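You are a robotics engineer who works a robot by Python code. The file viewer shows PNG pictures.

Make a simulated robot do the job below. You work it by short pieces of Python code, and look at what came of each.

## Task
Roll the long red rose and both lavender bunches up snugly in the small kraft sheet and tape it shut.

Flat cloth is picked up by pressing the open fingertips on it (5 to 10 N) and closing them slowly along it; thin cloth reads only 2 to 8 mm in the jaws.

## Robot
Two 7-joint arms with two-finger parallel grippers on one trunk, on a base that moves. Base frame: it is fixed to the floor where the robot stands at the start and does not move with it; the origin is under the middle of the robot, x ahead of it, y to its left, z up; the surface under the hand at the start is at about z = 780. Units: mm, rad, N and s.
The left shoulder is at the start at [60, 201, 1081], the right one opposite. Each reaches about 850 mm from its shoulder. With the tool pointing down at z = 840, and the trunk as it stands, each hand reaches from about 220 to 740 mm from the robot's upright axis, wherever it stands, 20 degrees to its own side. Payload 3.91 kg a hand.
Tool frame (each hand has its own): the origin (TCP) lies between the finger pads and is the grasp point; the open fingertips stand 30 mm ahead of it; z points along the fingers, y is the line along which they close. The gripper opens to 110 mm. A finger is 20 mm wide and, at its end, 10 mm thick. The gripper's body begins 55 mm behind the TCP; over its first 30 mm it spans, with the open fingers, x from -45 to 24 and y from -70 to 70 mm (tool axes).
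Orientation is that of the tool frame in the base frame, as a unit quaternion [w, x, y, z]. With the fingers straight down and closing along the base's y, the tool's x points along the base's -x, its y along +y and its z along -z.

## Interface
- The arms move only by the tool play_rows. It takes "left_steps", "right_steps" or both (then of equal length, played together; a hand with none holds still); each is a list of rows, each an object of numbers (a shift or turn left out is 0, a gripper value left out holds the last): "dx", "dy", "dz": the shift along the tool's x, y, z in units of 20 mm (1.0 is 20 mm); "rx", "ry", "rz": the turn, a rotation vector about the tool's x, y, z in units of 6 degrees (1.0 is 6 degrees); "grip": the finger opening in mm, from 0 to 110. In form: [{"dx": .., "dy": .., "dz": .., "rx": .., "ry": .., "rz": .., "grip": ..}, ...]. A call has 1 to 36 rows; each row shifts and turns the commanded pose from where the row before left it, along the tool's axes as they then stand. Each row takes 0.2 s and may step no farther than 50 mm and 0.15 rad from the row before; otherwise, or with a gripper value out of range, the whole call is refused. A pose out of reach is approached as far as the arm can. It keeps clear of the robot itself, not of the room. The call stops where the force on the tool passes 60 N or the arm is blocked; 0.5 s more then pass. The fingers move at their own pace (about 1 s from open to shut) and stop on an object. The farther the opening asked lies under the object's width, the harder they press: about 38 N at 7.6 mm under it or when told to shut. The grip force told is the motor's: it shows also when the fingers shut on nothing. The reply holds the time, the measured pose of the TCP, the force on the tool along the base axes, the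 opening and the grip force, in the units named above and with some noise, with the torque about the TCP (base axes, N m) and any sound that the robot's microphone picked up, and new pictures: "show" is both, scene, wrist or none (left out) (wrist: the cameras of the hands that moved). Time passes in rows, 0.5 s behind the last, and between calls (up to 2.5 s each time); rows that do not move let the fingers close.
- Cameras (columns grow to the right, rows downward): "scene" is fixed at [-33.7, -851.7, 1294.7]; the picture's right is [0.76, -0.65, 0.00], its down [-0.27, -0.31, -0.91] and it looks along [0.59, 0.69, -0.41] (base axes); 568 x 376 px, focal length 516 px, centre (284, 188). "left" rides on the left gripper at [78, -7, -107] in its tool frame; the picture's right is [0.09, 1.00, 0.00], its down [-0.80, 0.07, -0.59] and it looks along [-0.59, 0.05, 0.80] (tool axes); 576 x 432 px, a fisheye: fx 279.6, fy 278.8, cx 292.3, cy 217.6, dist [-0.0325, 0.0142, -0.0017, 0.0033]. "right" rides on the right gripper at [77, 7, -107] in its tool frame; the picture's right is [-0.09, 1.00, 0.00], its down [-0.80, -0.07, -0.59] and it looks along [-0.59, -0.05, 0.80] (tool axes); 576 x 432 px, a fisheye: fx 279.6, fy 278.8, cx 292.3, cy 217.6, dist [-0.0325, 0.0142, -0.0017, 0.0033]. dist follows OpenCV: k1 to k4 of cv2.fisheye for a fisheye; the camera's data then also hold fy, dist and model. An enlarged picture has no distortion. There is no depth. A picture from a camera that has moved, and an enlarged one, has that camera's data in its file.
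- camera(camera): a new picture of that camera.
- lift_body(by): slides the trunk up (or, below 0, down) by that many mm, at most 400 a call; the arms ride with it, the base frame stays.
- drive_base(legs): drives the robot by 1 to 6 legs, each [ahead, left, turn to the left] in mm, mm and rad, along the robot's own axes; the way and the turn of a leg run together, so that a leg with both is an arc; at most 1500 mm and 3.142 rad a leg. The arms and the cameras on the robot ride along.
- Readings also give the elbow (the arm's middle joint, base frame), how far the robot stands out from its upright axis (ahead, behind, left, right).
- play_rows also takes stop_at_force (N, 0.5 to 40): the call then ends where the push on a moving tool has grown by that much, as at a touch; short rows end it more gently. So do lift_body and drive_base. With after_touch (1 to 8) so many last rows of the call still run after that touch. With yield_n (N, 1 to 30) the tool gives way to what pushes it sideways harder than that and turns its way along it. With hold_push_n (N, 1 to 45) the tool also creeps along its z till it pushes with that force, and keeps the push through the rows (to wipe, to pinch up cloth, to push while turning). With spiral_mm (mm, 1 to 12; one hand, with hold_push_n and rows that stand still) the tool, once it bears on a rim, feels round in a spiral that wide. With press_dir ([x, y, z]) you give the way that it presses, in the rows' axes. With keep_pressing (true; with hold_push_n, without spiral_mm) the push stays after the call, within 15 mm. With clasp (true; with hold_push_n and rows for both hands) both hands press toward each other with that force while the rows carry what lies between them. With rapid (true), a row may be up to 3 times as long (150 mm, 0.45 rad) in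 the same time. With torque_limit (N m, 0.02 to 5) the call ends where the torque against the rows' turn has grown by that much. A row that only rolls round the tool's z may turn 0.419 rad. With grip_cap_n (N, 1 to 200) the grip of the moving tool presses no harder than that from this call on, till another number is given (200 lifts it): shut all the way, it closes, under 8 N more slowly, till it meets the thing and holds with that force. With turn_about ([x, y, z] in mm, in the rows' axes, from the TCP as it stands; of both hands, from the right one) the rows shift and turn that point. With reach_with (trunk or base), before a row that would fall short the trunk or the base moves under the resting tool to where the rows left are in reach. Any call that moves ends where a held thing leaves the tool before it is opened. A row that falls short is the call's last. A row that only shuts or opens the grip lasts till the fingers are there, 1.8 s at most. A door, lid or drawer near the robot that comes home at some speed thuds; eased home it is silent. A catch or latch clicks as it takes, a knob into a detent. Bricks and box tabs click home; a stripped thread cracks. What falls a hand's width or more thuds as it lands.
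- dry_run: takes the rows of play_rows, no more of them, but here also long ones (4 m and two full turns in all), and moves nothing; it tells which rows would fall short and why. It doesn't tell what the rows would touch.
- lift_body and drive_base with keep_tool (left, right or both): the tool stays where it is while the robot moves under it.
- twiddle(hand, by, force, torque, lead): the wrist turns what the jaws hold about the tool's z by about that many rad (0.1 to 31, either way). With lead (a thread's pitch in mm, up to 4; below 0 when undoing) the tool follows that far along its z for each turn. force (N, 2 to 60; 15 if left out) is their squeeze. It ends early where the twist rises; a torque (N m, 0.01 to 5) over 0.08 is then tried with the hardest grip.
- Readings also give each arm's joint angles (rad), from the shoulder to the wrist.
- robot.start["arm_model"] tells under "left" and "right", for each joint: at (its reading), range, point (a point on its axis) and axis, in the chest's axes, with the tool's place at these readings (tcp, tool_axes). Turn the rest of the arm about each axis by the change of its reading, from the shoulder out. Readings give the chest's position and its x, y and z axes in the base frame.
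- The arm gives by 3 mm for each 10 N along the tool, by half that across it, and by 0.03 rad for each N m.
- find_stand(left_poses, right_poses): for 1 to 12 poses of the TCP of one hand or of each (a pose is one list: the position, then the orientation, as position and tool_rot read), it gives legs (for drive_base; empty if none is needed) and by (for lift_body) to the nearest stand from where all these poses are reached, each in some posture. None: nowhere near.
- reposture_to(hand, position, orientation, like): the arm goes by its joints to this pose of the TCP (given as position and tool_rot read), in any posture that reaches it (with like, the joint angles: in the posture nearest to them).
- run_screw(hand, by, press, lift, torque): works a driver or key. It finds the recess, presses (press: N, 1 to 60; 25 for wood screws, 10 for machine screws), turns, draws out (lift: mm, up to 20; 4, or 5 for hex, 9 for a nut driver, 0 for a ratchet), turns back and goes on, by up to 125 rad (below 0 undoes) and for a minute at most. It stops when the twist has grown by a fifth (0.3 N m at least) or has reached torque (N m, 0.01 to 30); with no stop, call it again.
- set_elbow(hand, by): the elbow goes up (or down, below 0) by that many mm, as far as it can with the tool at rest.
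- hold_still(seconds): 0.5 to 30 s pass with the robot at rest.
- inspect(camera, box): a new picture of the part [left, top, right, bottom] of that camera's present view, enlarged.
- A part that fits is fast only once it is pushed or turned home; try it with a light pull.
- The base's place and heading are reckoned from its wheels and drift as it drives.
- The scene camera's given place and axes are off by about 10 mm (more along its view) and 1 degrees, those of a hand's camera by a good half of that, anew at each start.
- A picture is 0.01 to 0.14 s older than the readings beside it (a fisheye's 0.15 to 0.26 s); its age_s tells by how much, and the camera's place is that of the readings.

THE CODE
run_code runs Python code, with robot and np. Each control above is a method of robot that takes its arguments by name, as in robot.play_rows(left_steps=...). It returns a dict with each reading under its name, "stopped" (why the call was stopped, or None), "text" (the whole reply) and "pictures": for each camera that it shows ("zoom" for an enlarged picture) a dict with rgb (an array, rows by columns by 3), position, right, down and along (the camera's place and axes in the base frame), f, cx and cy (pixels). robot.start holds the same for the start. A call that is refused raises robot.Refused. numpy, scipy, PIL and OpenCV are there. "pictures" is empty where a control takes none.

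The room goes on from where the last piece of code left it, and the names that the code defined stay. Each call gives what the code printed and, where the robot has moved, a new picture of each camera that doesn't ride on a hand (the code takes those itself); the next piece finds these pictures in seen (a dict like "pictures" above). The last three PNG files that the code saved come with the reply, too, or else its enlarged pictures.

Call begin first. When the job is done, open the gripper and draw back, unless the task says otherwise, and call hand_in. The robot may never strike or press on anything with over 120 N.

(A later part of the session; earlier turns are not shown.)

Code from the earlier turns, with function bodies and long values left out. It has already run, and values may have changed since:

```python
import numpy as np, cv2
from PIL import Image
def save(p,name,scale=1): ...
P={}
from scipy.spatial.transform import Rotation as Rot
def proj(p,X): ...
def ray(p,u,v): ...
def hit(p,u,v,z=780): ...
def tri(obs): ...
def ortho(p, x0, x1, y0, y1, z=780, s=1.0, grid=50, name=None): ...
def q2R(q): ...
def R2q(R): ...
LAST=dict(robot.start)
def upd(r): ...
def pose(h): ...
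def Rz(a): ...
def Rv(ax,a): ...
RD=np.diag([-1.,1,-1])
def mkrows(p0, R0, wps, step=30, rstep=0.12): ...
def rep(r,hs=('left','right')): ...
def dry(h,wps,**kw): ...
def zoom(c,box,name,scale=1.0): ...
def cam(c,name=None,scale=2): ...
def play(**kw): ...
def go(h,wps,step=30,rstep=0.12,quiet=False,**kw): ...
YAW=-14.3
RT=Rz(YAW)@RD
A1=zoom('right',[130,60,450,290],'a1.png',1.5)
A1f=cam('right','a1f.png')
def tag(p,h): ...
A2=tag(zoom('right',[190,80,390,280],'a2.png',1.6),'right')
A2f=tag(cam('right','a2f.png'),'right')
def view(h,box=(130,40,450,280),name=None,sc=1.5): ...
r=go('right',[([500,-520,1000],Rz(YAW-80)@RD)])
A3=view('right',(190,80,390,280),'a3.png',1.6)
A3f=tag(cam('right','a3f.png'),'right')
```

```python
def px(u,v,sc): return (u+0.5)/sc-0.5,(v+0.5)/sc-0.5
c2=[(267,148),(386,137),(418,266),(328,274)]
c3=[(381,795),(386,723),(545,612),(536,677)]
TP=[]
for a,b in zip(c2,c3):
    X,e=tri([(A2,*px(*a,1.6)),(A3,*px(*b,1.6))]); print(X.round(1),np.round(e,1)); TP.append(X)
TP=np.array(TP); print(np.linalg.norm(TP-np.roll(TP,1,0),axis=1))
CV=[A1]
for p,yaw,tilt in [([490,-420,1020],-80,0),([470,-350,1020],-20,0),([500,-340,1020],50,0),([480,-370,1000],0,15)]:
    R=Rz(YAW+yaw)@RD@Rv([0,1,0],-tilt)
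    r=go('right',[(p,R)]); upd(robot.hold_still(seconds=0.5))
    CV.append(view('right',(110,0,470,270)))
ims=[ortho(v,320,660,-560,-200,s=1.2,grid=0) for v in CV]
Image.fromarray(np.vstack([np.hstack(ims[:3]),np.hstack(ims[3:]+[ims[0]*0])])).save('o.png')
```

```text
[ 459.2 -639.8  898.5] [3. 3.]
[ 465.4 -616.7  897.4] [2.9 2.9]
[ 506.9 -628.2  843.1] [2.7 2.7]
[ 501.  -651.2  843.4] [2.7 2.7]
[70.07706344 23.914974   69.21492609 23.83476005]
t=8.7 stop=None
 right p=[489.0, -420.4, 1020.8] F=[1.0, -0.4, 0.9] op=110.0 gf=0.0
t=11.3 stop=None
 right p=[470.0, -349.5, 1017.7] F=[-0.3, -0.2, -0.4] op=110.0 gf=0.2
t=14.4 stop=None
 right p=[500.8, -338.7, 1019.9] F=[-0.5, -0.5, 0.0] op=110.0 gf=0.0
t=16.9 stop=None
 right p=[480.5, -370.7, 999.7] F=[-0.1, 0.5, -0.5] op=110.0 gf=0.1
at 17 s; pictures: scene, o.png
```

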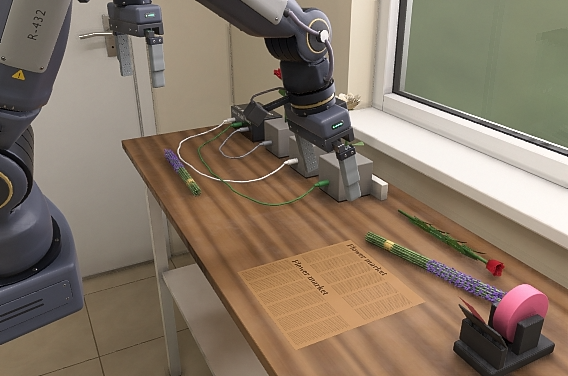

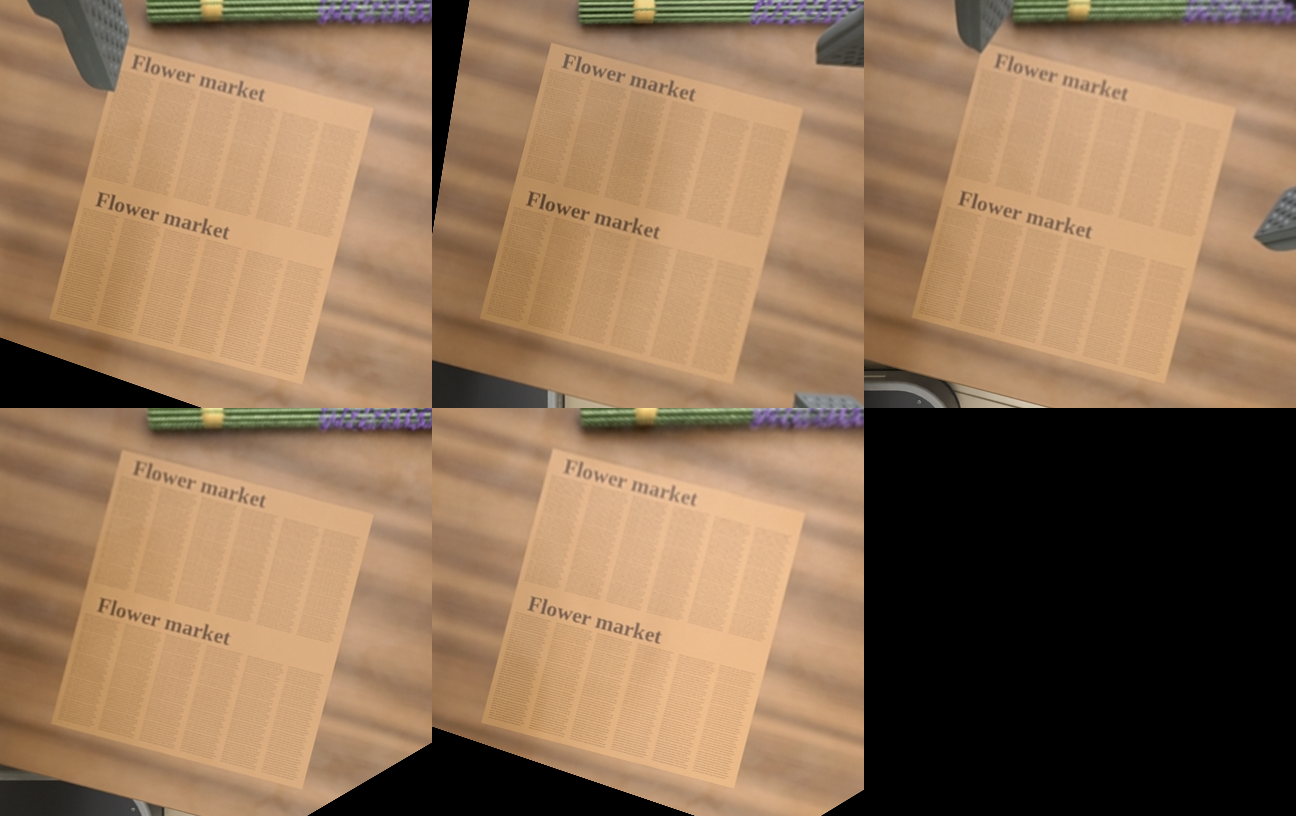

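```python
from scipy.optimize import least_squares
def corr(p,c):
    # apply hand-eye correction c=(t3 in tool axes, rotvec3 in tool axes)
    q=dict(p); R=p['tR']; dR=R@Rot.from_rotvec(c[3:6]).as_matrix()@R.T
    q['position']=p['position']+R@c[:3]
    for k in('right','down','along'): q[k]=dR@p[k]
    return q
def hp(im):
    g=cv2.cvtColor(im,cv2.COLOR_RGB2GRAY).astype(np.float32); g=cv2.GaussianBlur(g,(0,0),1.2); return g-cv2.GaussianBlur(g,(0,0),8)
BX=(320,660,-560,-200);S=2.0
ref=hp(ortho(CV[3],*BX,s=S,grid=0))
def w2o(x,y): return (BX[3]-y)*S,(BX[1]-x)*S
def o2w(c,r): return BX[1]-r/S,BX[3]-c/S
feat=[(624,-301),(571,-511),(396,-243),(343,-452),(607,-325),(590,-375),(580,-410),(492,-295),(476,-345),(466,-380),(447,-455),(500,-275)]
def match(v,w=26,sr=30):
    im=hp(ortho(v,*BX,s=S,grid=0)); out={}
    for i,(x,y) in enumerate(feat):
        c,r=map(int,w2o(x,y)); 
        if r-w-sr<0 or r+w+sr>=im.shape[0]: sr_=min(r-w,im.shape[0]-1-r-w)
        else: sr_=sr
        T=ref[r-w:r+w+1,c-w:c+w+1]; W=im[r-w-sr_:r+w+sr_+1,c-w-sr_:c+w+sr_+1]
        m=cv2.matchTemplate(W,T,cv2.TM_CCOEFF_NORMED); _,mx,_,(a,b)=cv2.minMaxLoc(m)
        if mx<0.75 or a in(0,m.shape[1]-1) or b in(0,m.shape[0]-1): continue
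        da=0.5*(m[b,a-1]-m[b,a+1])/(m[b,a-1]-2*m[b,a]+m[b,a+1]); db=0.5*(m[b-1,a]-m[b+1,a])/(m[b-1,a]-2*m[b,a]+m[b+1,a])
        X=o2w(c+a+da-sr_,r+b+db-sr_); out[i]=proj(v,[X[0],X[1],780])
    return out
def calib(views,fixz=None):
    M=[match(v) for v in views]; print([len(m) for m in M])
    def res(x):
        c=x[:6]; z=x[6]; pts=x[7:].reshape(-1,2); o=[]
        for v,m in zip(views,M):
            q=corr(v,c)
            for i,uv in m.items(): o+=list(hit(q,*uv,z)[:2]-pts[i])
        o+=list(c[:3]/6*0.7)+list(c[3:]/0.01*0.7)
        if fixz is not None: o.append((z-fixz)*10)
        return np.array(o)
    x0=np.r_[np.zeros(6),780,np.array(feat,float).ravel()]
    print('before',res(x0).std())
    s=least_squares(res,x0,x_scale=np.r_[1,1,1,.003,.003,.003,np.ones(len(x0)-6)],loss='soft_l1'); print(s.x[:7].round(4),s.fun.std())
    return s.x
xr=calib(CV+[A2f,A3f,tag(dict(P['right']),'right')][:2])
# left hand over the far lavender
r=go('left',[([470,170,1040],Rz(YAW)@RD)]); upd(robot.hold_still(seconds=0.5))
B1=view('left',(130,40,450,280),'b1.png')
```

```text
[11, 12, 11, 12, 11, 10, 4]
before 2.239216575321796
[-1.408900e+00 -1.265500e+00 -1.340110e+01 -6.900000e-03  4.200000e-03
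 -5.000000e-04  7.859928e+02] 1.3753247114400435
t=19.6 stop=None
 left p=[470.5, 169.8, 1040.7] F=[0.0, -0.1, -1.4] op=109.8 gf=0.1
at 20 s; pictures: scene, b1.png
```

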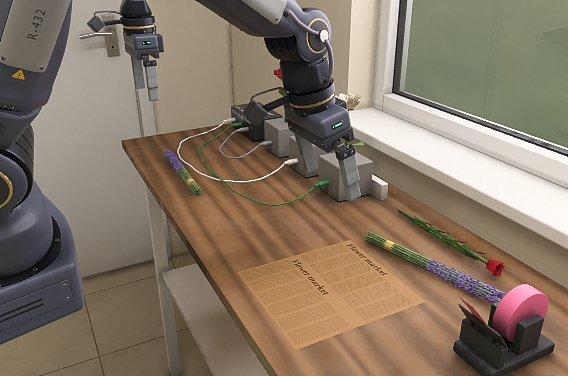

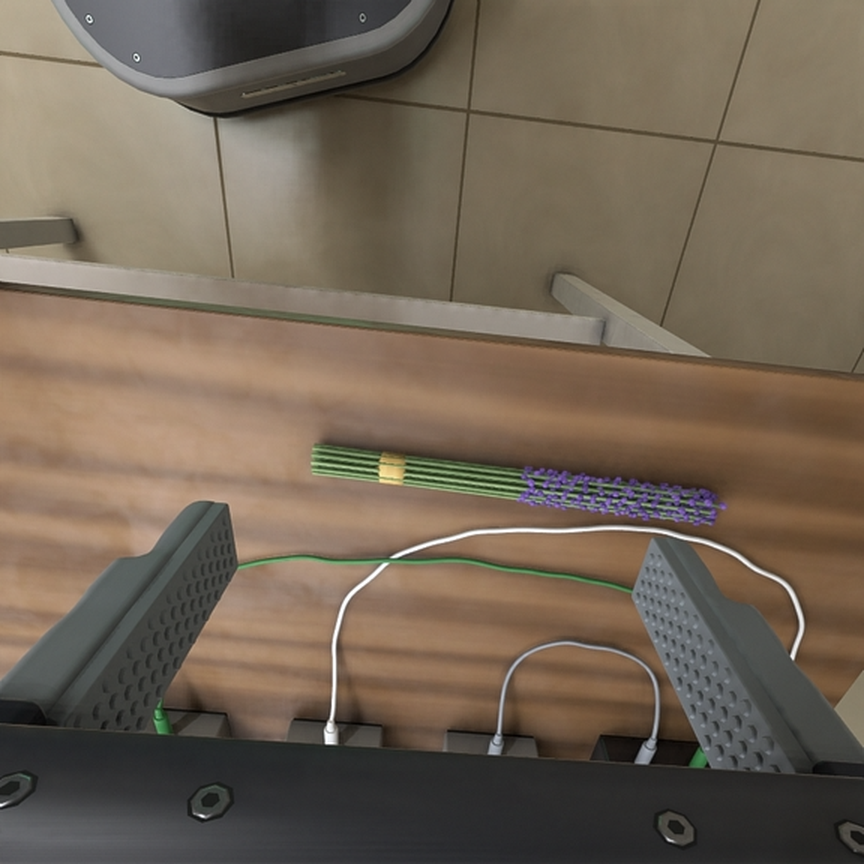

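```python
r=go('left',[([480,-20,850],Rz(YAW)@RD,0)])
r=go('left',[([480,-20,822],None)])
r=go('left',[([480,-20,800],None)],step=1.0,stop_at_force=3)
print(r['text'])
r=upd(robot.hold_still(seconds=0.5)); rep(r,['left'])
r=go('left',[([480,-20,900],None),([520,170,960],Rz(YAW+90)@RD,110)])
upd(robot.hold_still(seconds=0.5))
B2=view('left',(110,0,470,270),'b2.png')
a=ortho(B1,450,650,20,400,z=793,s=3,grid=20); b=ortho(B2,450,650,20,400,z=793,s=3,grid=20)
Image.fromarray(np.vstack([a,b])).save('o.png')
```

```text
t=23.1 stop=None
 left p=[480.4, -20.2, 850.2] F=[1.3, -0.3, 0.8] op=0.0 gf=29.8
t=23.8 stop=None
 left p=[479.0, -18.4, 822.7] F=[0.0, 0.2, -0.7] op=0.0 gf=29.1
t=27.1 stop=stopped in row 14 (left hand): the force on the tool changed by as much as was asked; the commanded pose now lies on the row's line, as far along as the tool got
 left p=[481.1, -20.6, 809.3] F=[-0.3, 0.4, 0.6] op=0.0 gf=29.5
time_s: 27.1
left_position: [481.1, -20.6, 809.3]
left_tool_rot: [-0.002, 0.126, 0.992, 0.001]
left_contact_force: [-0.3, 0.4, 0.6]
left_wrist_torque: [-0.03, -0.03, -0.01]
left_opening: 0.0
left_gripper_force: 29.5
left_joint angles: [-0.517, 1.159, -0.148, 1.492, -0.288, 0.672, 0.435]
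left_elbow: [328.2, 104.4, 1260.0]
right_position: [480.9, -371.1, 999.6]
right_tool_rot: [0.129, 0.12, 0.984, -0.017]
right_contact_force: [1.0, -0.2, -0.6]
right_wrist_torque: [-0.03, 0.01, -0.01]
right_opening: 110.0
right_gripper_force: 0.0
right_joint angles: [0.372, 0.335, 0.115, 1.758, -0.536, 0.749, 0.271]
right_elbow: [162.6, -346.7, 1367.7]
left joints allow a turn about the tool's z of: [4.014, -3.491]
trunk travel left (down, up): [-525.0, 65.0]
robot x, y, heading: [-3.5, 2.0, -0.0]
stands out: [539.0, 287.0, 295.0, 441.0]
chest position: [3.5, -1.2, 1081.7]
chest axes: [[1.0, 0.0, -0.0021], [0.0, 1.0, 0.0011], [0.0021, -0.0011, 1.0]]
stopped in row 14 (left hand): the force on the tool changed by as much as was asked; the commanded pose now lies on the row's line, as far along as the tool got
t=27.6 stop=None
 left p=[481.1, -20.5, 809.4] F=[-0.5, -0.2, 0.2] op=0.0 gf=29.5
t=31.7 stop=None
 left p=[519.6, 172.3, 960.3] F=[0.0, -0.3, 0.2] op=110.1 gf=0.1
at 32 s; pictures: scene, b2.png, o.png
```

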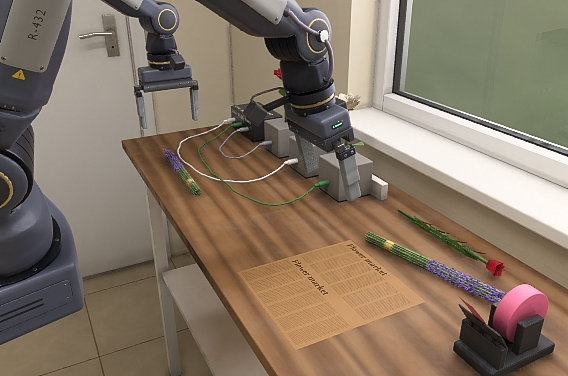

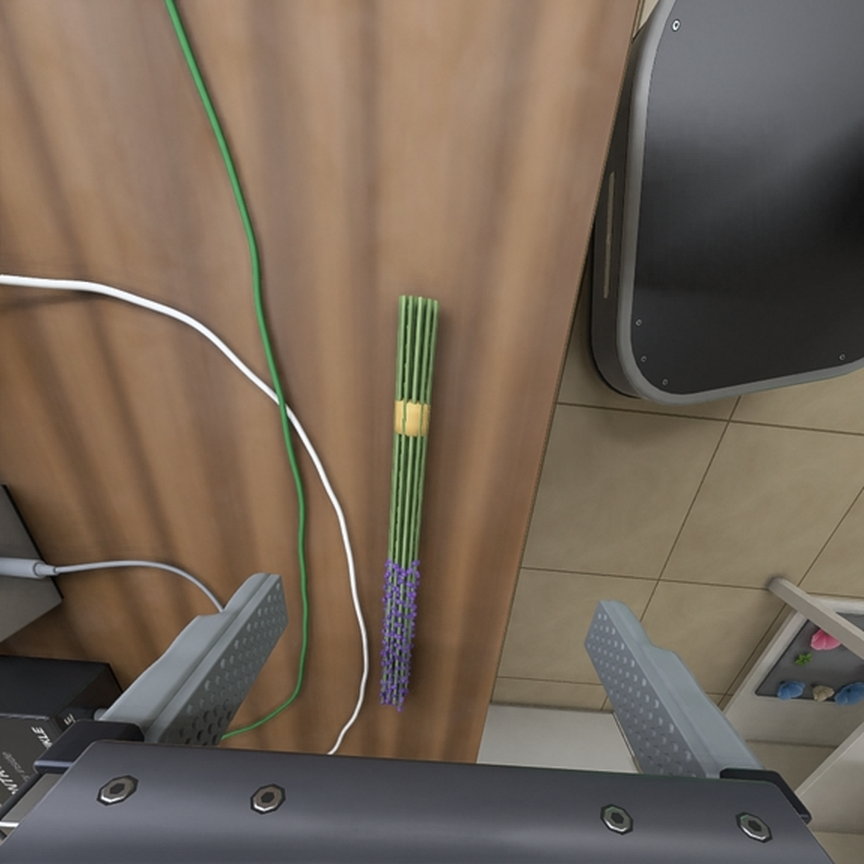

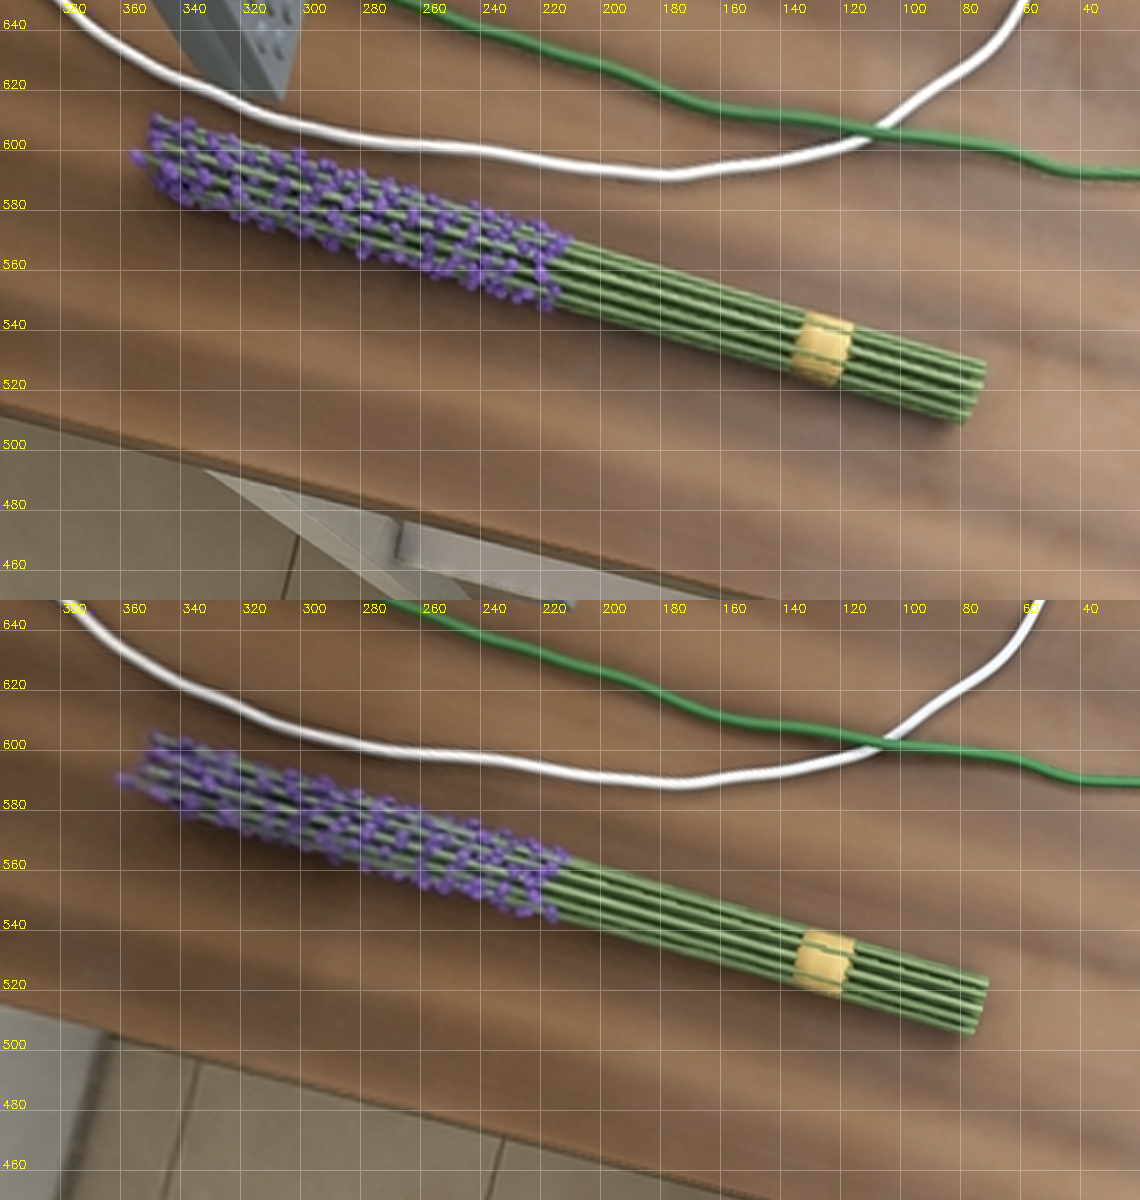

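```python
ZT=779.3
Rg=Rz(-15.5+90)@RD
r=go('left',[([546.5,182,870],Rg,42)])
upd(robot.hold_still(seconds=0.5))
B3=view('left',(190,100,390,280),'b3.png',1.3)
X=np.array([546.5,182,790]); print(proj(B3,X)*1.3)
```

```text
t=33.4 stop=None
 left p=[545.7, 181.1, 869.5] F=[-0.2, 0.6, -1.0] op=41.8 gf=0.1
[382.34613051 261.3635158 ]
at 34 s; pictures: scene, b3.png
```

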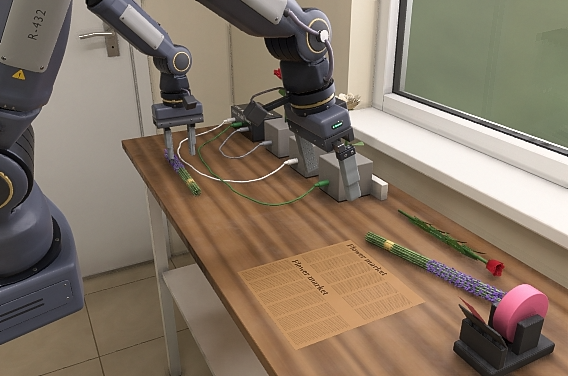

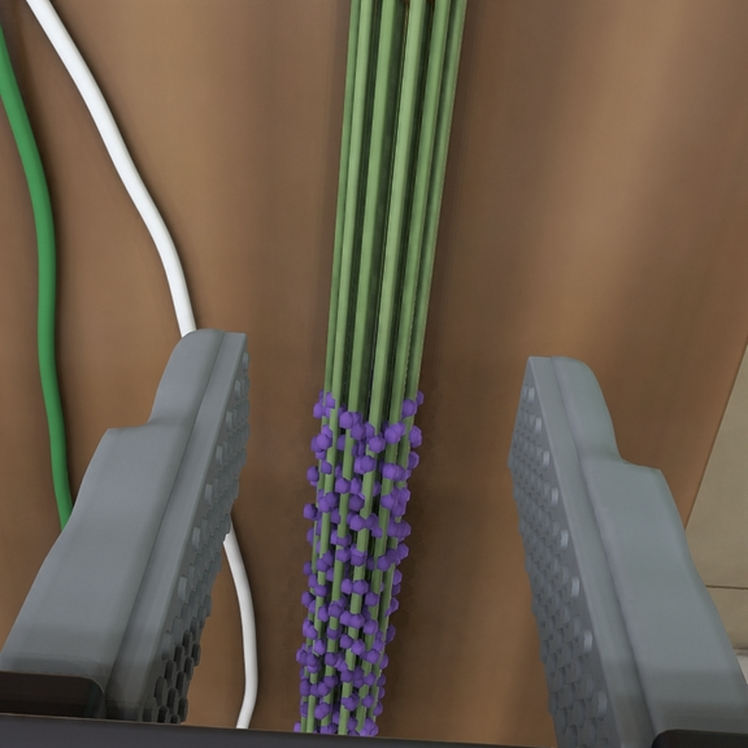

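```python
r=go('left',[([547,182,830],Rg)],step=15)
r=go('left',[([547,182,812.5],Rg)],step=4,stop_at_force=4)
r=play(left_steps=[dict(grip=0)]+[{}]*3,grip_cap_n=12); rep(r,['left'])
r=go('left',[([547,182,850],Rg)],step=10)
r=go('left',[([510,150,950],Rg)],step=20)
cam('left','l.png',1.5)
```

```text
t=35.0 stop=None
 left p=[547.4, 182.1, 829.9] F=[-0.1, -0.3, 0.3] op=41.8 gf=0.1
t=36.4 stop=None
 left p=[547.9, 182.2, 813.9] F=[0.1, -0.1, -0.5] op=41.8 gf=0.0
t=39.0 stop=None
 left p=[547.7, 182.1, 813.8] F=[-0.7, -0.7, 2.0] op=20.9 gf=11.0
t=40.3 stop=None
 left p=[545.7, 182.8, 849.5] F=[-0.7, 0.1, -0.2] op=20.9 gf=11.1
t=41.9 stop=None
 left p=[512.1, 150.1, 951.6] F=[-0.2, 0.0, -0.6] op=20.9 gf=10.7
at 42 s; pictures: scene, l.png
```

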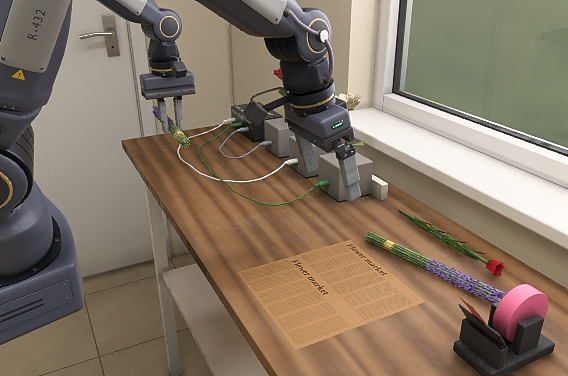

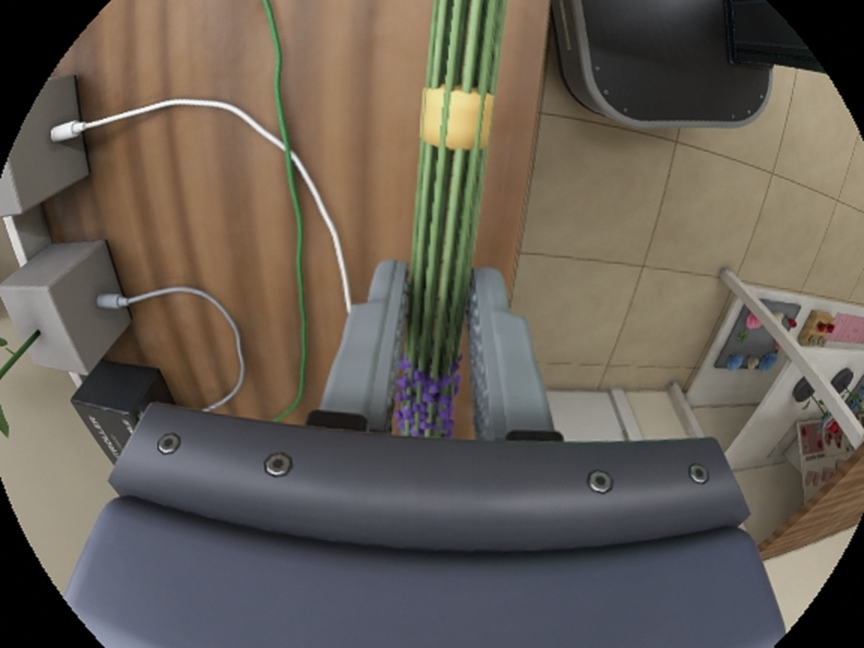

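```python
nvec=Rz(YAW)@np.array([1,0,0.]); tvec=Rz(YAW)@np.array([0,1,0.])
for nm,p,uv,z in [('base bottom',B1,(260,112),30),('base bottom',B1,(380,80),30),('base b2',B2,(592,330),30),('leg',B1,(556,282),0),('leg',B1,(72,220),0),('table edge',B1,(20,290),779),('table edge',B1,(800,368),779),('shelf',B1,(300,280),400),('shelf',B1,(300,280),300)]:
    X=hit(p,*px(*uv,1.5),z); print(nm,X.round(0),'n=%.0f t=%.0f'%(X@nvec,X@tvec))
for a,b in [((363,17),(639,322))]:
    print(tri([(B1,*px(*a,1.5)),(B2,*px(*b,1.5))]))
zoom('scene',[0,80,200,376],'z.png',1.5)
for f in feat[:4]:
    X=np.r_[f,0]; print('sheet n,t',X@nvec,X@tvec)
for f in [(465,-630),(760,-430),(665,-450)]:
    X=np.r_[f,0]; print('n,t',X@nvec,X@tvec)
```

```text
base bottom [246. -77.  30.] n=257 t=-14
base bottom [239. 112.  30.] n=204 t=168
base b2 [205. 117.  30.] n=170 t=164
leg [547. 368.   0.] n=439 t=492
leg [ 325. -454.    0.] n=427 t=-360
table edge [397. -70. 779.] n=402 t=30
table edge [513. 395. 779.] n=400 t=509
shelf [444.   4. 400.] n=429 t=113
shelf [451. -20. 300.] n=442 t=92
(array([225.57236902, 118.24011452, 317.39189463]), [5.986057214594984, 5.986057214594986])
sheet n,t 679.0125192274322 -137.54635121447612
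sheet n,t 679.5244781346441 -354.1306024842241
sheet n,t 443.75098972874684 -137.65921369366308
sheet n,t 444.01594962323605 -353.2744492320042
n,t 606.2016931195224 -495.6253698702523
n,t 842.6615313400002 -228.95751483566926
n,t 755.5450171108025 -271.80273567246724
at 42 s; pictures: z.png
```

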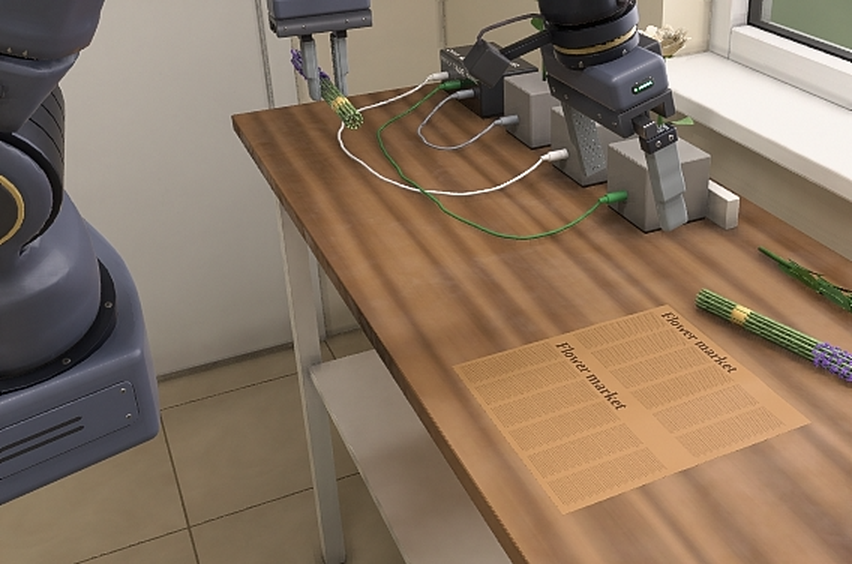

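```python
r=go('right',[([430,-330,1030],RD)])
r=upd(robot.drive_base(legs=[[0,0,np.radians(YAW)],[60,-130,0],[68,0,0]])); print(r['text'])
```

```text
t=43.0 stop=None
 right p=[429.1, -329.2, 1033.6] F=[0.3, 1.0, 0.1] op=110.0 gf=0.2
time_s: 46.2
left_position: [624.7, -139.7, 949.9]
left_tool_rot: [-0.001, -0.499, 0.867, 0.001]
left_contact_force: [-0.3, 0.3, 0.1]
left_wrist_torque: [0.0, 0.01, -0.02]
left_opening: 20.9
left_gripper_force: 10.5
left_joint angles: [-0.539, 0.782, -0.567, 1.578, 0.054, 0.906, 1.367]
left_elbow: [392.0, -61.8, 1347.8]
right_position: [427.6, -583.3, 1032.5]
right_tool_rot: [0.0, 0.127, 0.992, -0.001]
right_contact_force: [0.3, 0.4, -0.4]
right_wrist_torque: [0.01, 0.01, 0.04]
right_opening: 110.0
right_gripper_force: 0.1
right_joint angles: [0.335, 0.278, 0.192, 1.744, -0.45, 1.108, 0.052]
right_elbow: [151.5, -524.1, 1374.8]
trunk travel left (down, up): [-525.0, 65.0]
robot x, y, heading: [94.2, -156.9, -0.253]
stands out: [572.0, 287.0, 296.0, 406.0]
chest position: [95.0, -159.2, 1080.3]
chest axes: [[0.9691, -0.2466, -0.0025], [0.2466, 0.9691, 0.0007], [0.0023, -0.0013, 1.0]]
at 46 s; pictures: scene
```

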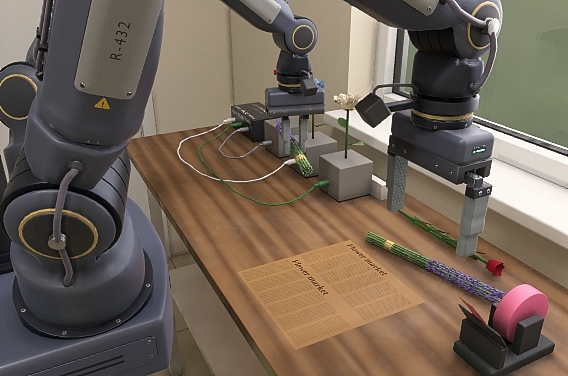

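```python
MT=Rz(YAW)
def W(n,t,z): return MT@np.array([n,t,z],float)
def Tn(X): return MT.T@np.asarray(X,float)
def TR(yaw=0,tn=0,tt=0):
    # tool down, turned by yaw; then leaned: tn>0 fingers point toward +n, tt>0 toward +t
    return MT@Rv([0,1,0],-tn)@Rv([1,0,0],tt)@Rz(yaw)@RD
def tpos(h): return Tn(pose(h)[0])
def tip(h):
    p,R=pose(h); return Tn(p+R[:,2]*30)
def rep(r,hs=('left','right')):
    s='t=%.1f stop=%s'%(r.get('time_s',-1),r['stopped'])
    for h in hs:
        s+='\n %s tcp=%s tip=%s F=%s op=%s gf=%s'%(h,tpos(h).round(1),tip(h).round(1),Tn(LAST[h+'_contact_force']).round(1),LAST[h+'_opening'],LAST[h+'_gripper_force'])
    for k in r:
        if k not in robot.start and 'joints allow' not in k: s+='\n %s: %s'%(k,r[k])
    print(s)
def orth(p,n0,n1,t0,t1,z=779.5,s=2.0,grid=20,name=None):
    q=dict(p)
    for k in('position','right','down','along'): q[k]=MT.T@p[k]
    return ortho(q,n0,n1,t0,t1,z,s,grid,name)
def still(s=0.5): return upd(robot.hold_still(seconds=s))
r=go('right',[(W(520,-260,1010),TR())]); still()
C1=view('right',(110,0,470,270))
orth(C1,380,780,-480,-60,name='o.png')
r=go('right',[(W(520,-390,825),TR(),0)]);r=go('right',[(W(520,-390,815),TR(),0)])
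r=go('right',[(W(520,-390,800),None)],step=1,stop_at_force=3)
r=go('right',[(W(520,-390,830),None),(W(520,-330,830),None),(W(520,-330,816),None)])
r=go('right',[(W(520,-330,800),None)],step=1,stop_at_force=3)
zoom('scene',[225,225,435,365],'z2.png',1.6)
```

```text
t=48.5 stop=None
 right tcp=[ 520.5 -257.5 1009.9] tip=[ 520.6 -257.6  979.9] F=[-0.3  0.1  0.6] op=110.0 gf=0.1
t=51.1 stop=None
 right tcp=[ 519.4 -391.5  825.1] tip=[ 519.3 -391.5  795.1] F=[-0.5  0.3 -0.1] op=0.0 gf=28.3
t=51.8 stop=None
 right tcp=[ 519.5 -391.   815.1] tip=[ 519.4 -391.   785.1] F=[ 0.1 -0.5  0.2] op=0.0 gf=28.3
t=53.7 stop=stopped in row 7 (right hand): the force on the tool changed by as much as was asked; the commanded pose now lies on the row's line, as far along as the tool got
 right tcp=[ 519.7 -390.3  811.6] tip=[ 519.6 -390.3  781.6] F=[-0.2  0.4  0.2] op=0.0 gf=28.0
 stopped in row 7 (right hand): the force on the tool changed by as much as was asked; the commanded pose now lies on the row's line, as far along as the tool got
t=55.1 stop=None
 right tcp=[ 520.8 -329.2  814.3] tip=[ 520.7 -329.2  784.3] F=[ 1.  -0.6  0.4] op=0.0 gf=28.6
t=56.8 stop=stopped in row 6 (right hand): the force on the tool changed by as much as was asked; the commanded pose now lies on the row's line, as far along as the tool got
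 right tcp=[ 520.8 -330.   811.8] tip=[ 520.7 -330.   781.8] F=[ 0.9  0.1 -0.2] op=0.0 gf=28.0
 stopped in row 6 (right hand): the force on the tool changed by as much as was asked; the commanded pose now lies on the row's line, as far along as the tool got
at 57 s; pictures: scene, o.png, z2.png
```

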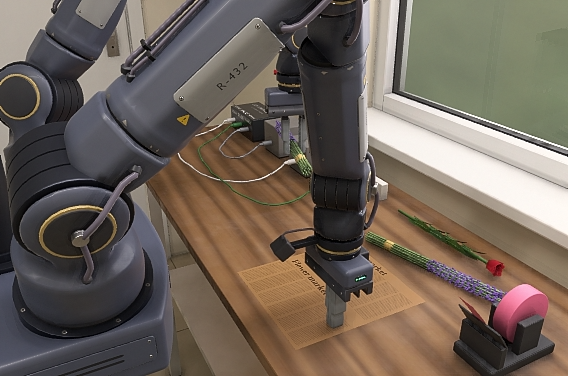

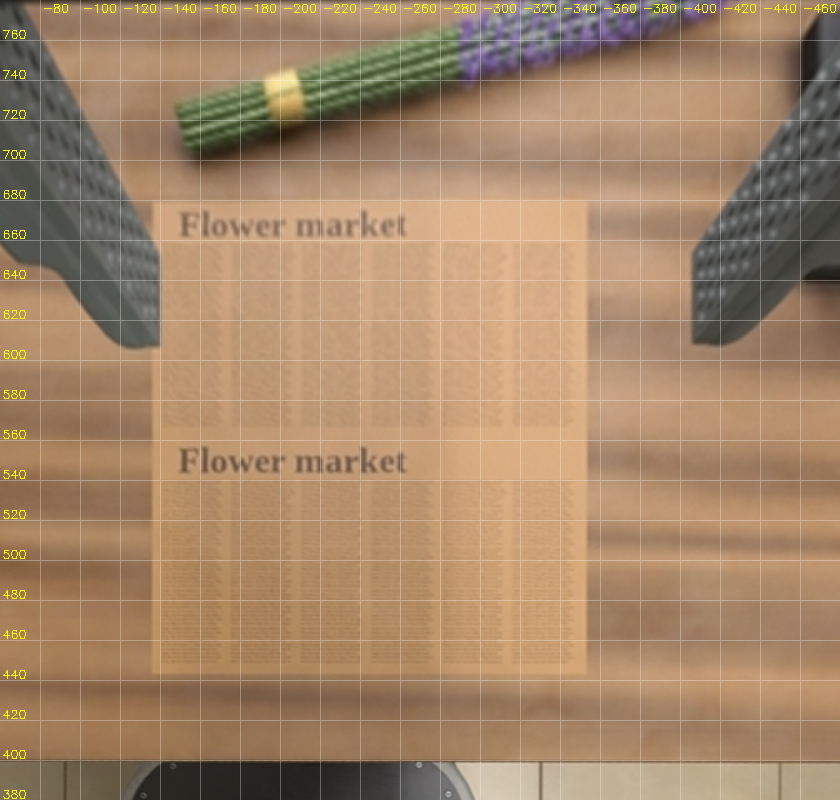

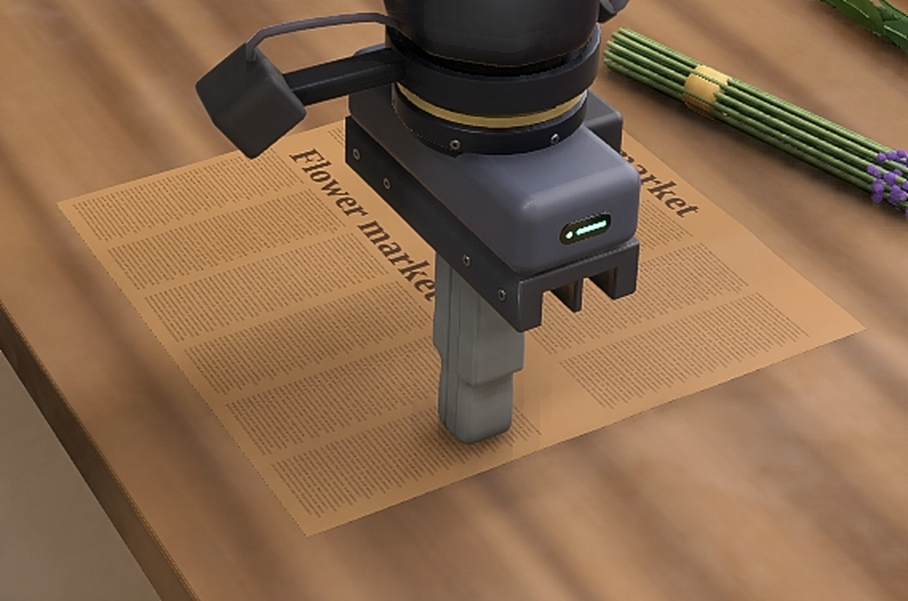

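```python
r=go('right',[(W(520,-330,900),None),(W(500,-560,1020),TR(),110)])
r=go('left',[(W(540,-60,950),TR(90))],step=25)
r=go('left',[(W(540,-60,950),TR(0)),(W(540,-60,950),TR(-90))],rstep=0.1)
r=go('left',[(W(540,-215,880),TR(-90))],step=20)
print(LAST['left_joint angles'])
cam('left','l.png',1.5)
```

```text
t=59.6 stop=None
 right tcp=[ 495.9 -559.4 1018.8] tip=[ 496.2 -559.3  988.8] F=[-0.1 -0.2  0.4] op=109.7 gf=0.1
t=61.3 stop=None
 left tcp=[537.6 -60.8 949.4] tip=[537.5 -60.7 919.4] F=[ 0.2 -0.   0.4] op=20.9 gf=10.5
t=68.0 stop=None
 left tcp=[541.6 -58.9 950. ] tip=[541.7 -59.1 920. ] F=[-0.3  0.8  0.6] op=20.9 gf=10.9
t=69.0 stop=stopped in row 4 (left hand): the held thing left the tool; the commanded pose is now the measured one
 left tcp=[541.5 -95.2 934.5] tip=[541.5 -95.5 904.5] F=[-0.3 -0.3  0.8] op=12.2 gf=0.1
 stopped in row 4 (left hand): the held thing left the tool; the commanded pose is now the measured one
[-0.363, 0.709, 0.131, 1.848, -0.541, 0.826, -0.674]
at 69 s; pictures: scene, l.png
```

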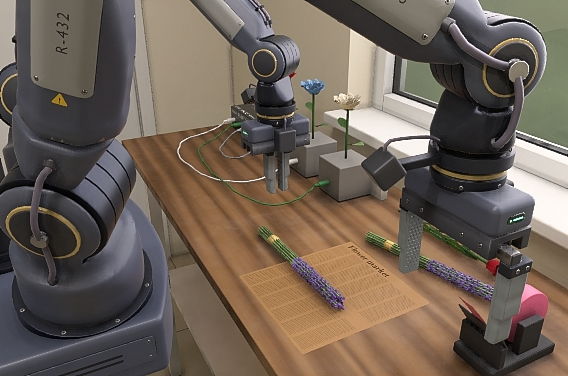

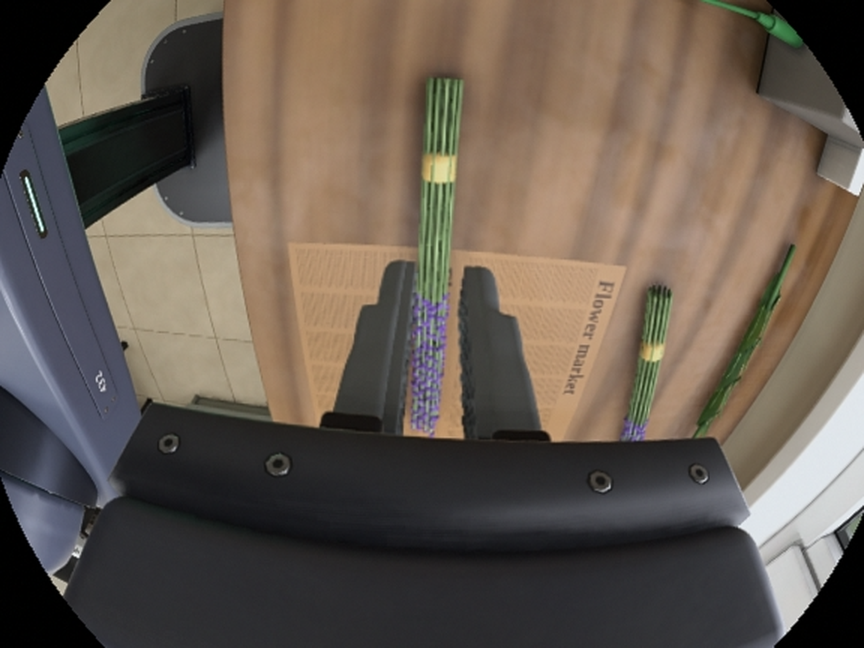

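```python
r=go('left',[(W(540,-130,1000),TR(-90),110)],grip_cap_n=200); still()
D1=view('left',(110,0,470,270),'d1.png')
orth(D1,380,880,-480,60,name='o.png')
zoom('scene',[225,205,435,365],'z2.png',1.6)
```

```text
t=71.2 stop=None
 left tcp=[ 538.9 -130.5 1000.1] tip=[ 538.8 -130.3  970.1] F=[-0.8  0.1 -0.4] op=109.8 gf=0.0
at 72 s; pictures: scene, d1.png, o.png, z2.png
```

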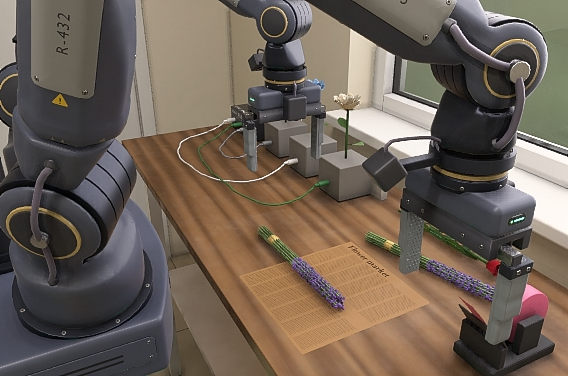

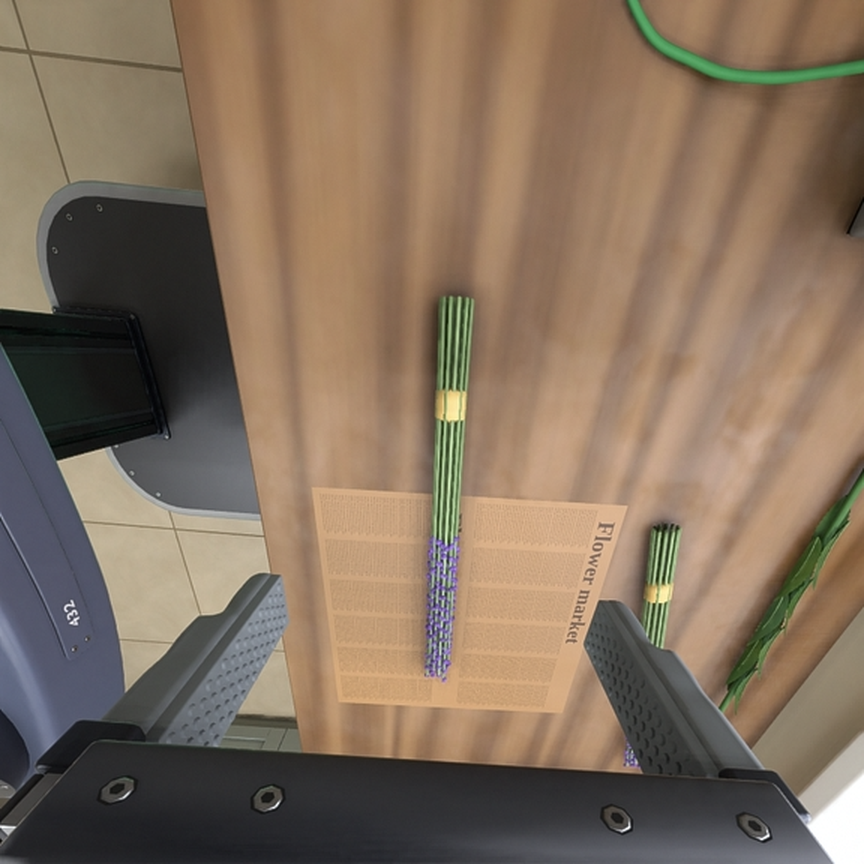

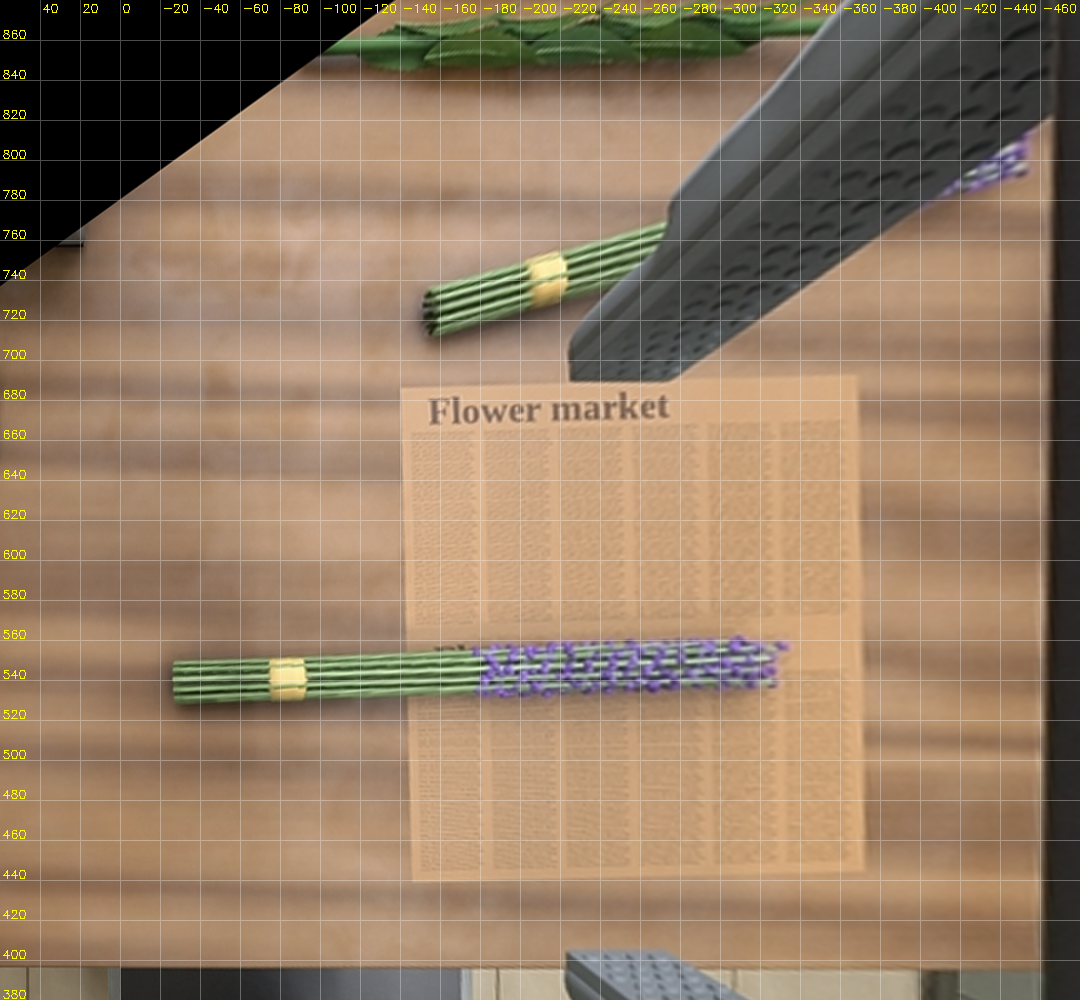

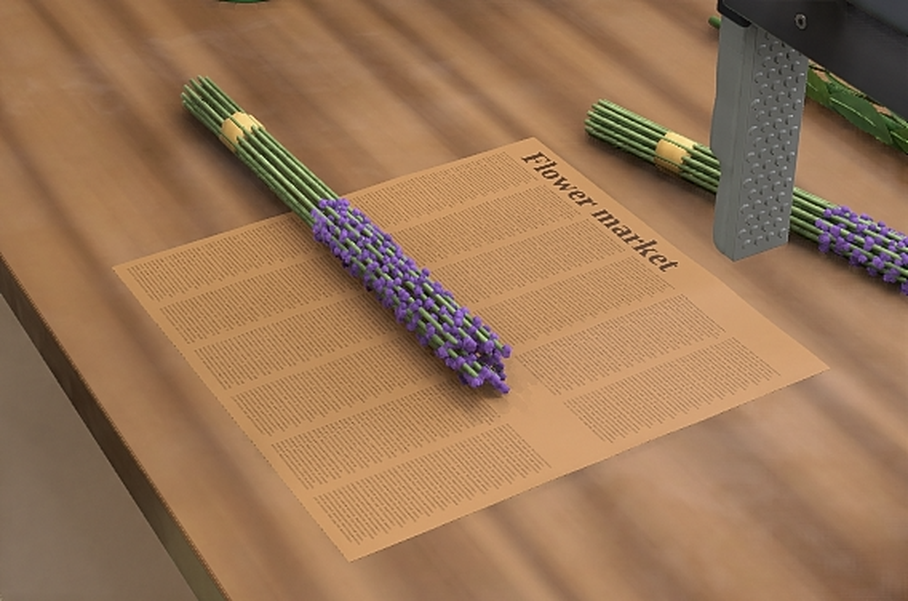

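```python
FP={}
for op in (110,50):
    r=play(left_steps=[dict(grip=op)]+[{}]*2,right_steps=[dict(grip=op)]+[{}]*2); still()
    for h in('left','right'):
        z=view(h,(170,130,420,250)); z['op']=LAST[h+'_opening']; FP[h,op]=z; print(h,z['rgb'].shape,z['op'])
for h in('left','right'):
    ims=[]
    for op in (110,50):
        z=FP[h,op]; im=cv2.resize(z['rgb'],None,fx=2,fy=2,interpolation=cv2.INTER_CUBIC)
        for sx in(1,-1):
            for sy in(1,-1):
                u=proj(z,z['tp']+z['tR']@np.array([10*sx,sy*z['op']/2,30]))*2+0.5
                cv2.circle(im,(int(u[0]),int(u[1])),3,(255,0,0),-1)
        ims.append(im)
    Image.fromarray(np.vstack(ims)).save(h+'.png')
```

```text
left (576, 576, 3) 109.8
right (576, 576, 3) 109.7
left (576, 576, 3) 50.0
right (576, 576, 3) 50.0
at 76 s; pictures: scene
```

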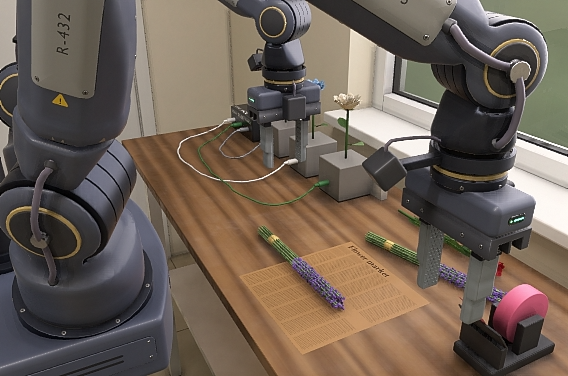

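```python
for h in('left','right'):
    im=np.array(Image.open(h+'.png')); Image.fromarray(np.vstack([im[400:900],im[1552:2052]])).save('f_'+h+'.png')
```

```text
at 76 s; pictures: f_left.png, f_right.png
```

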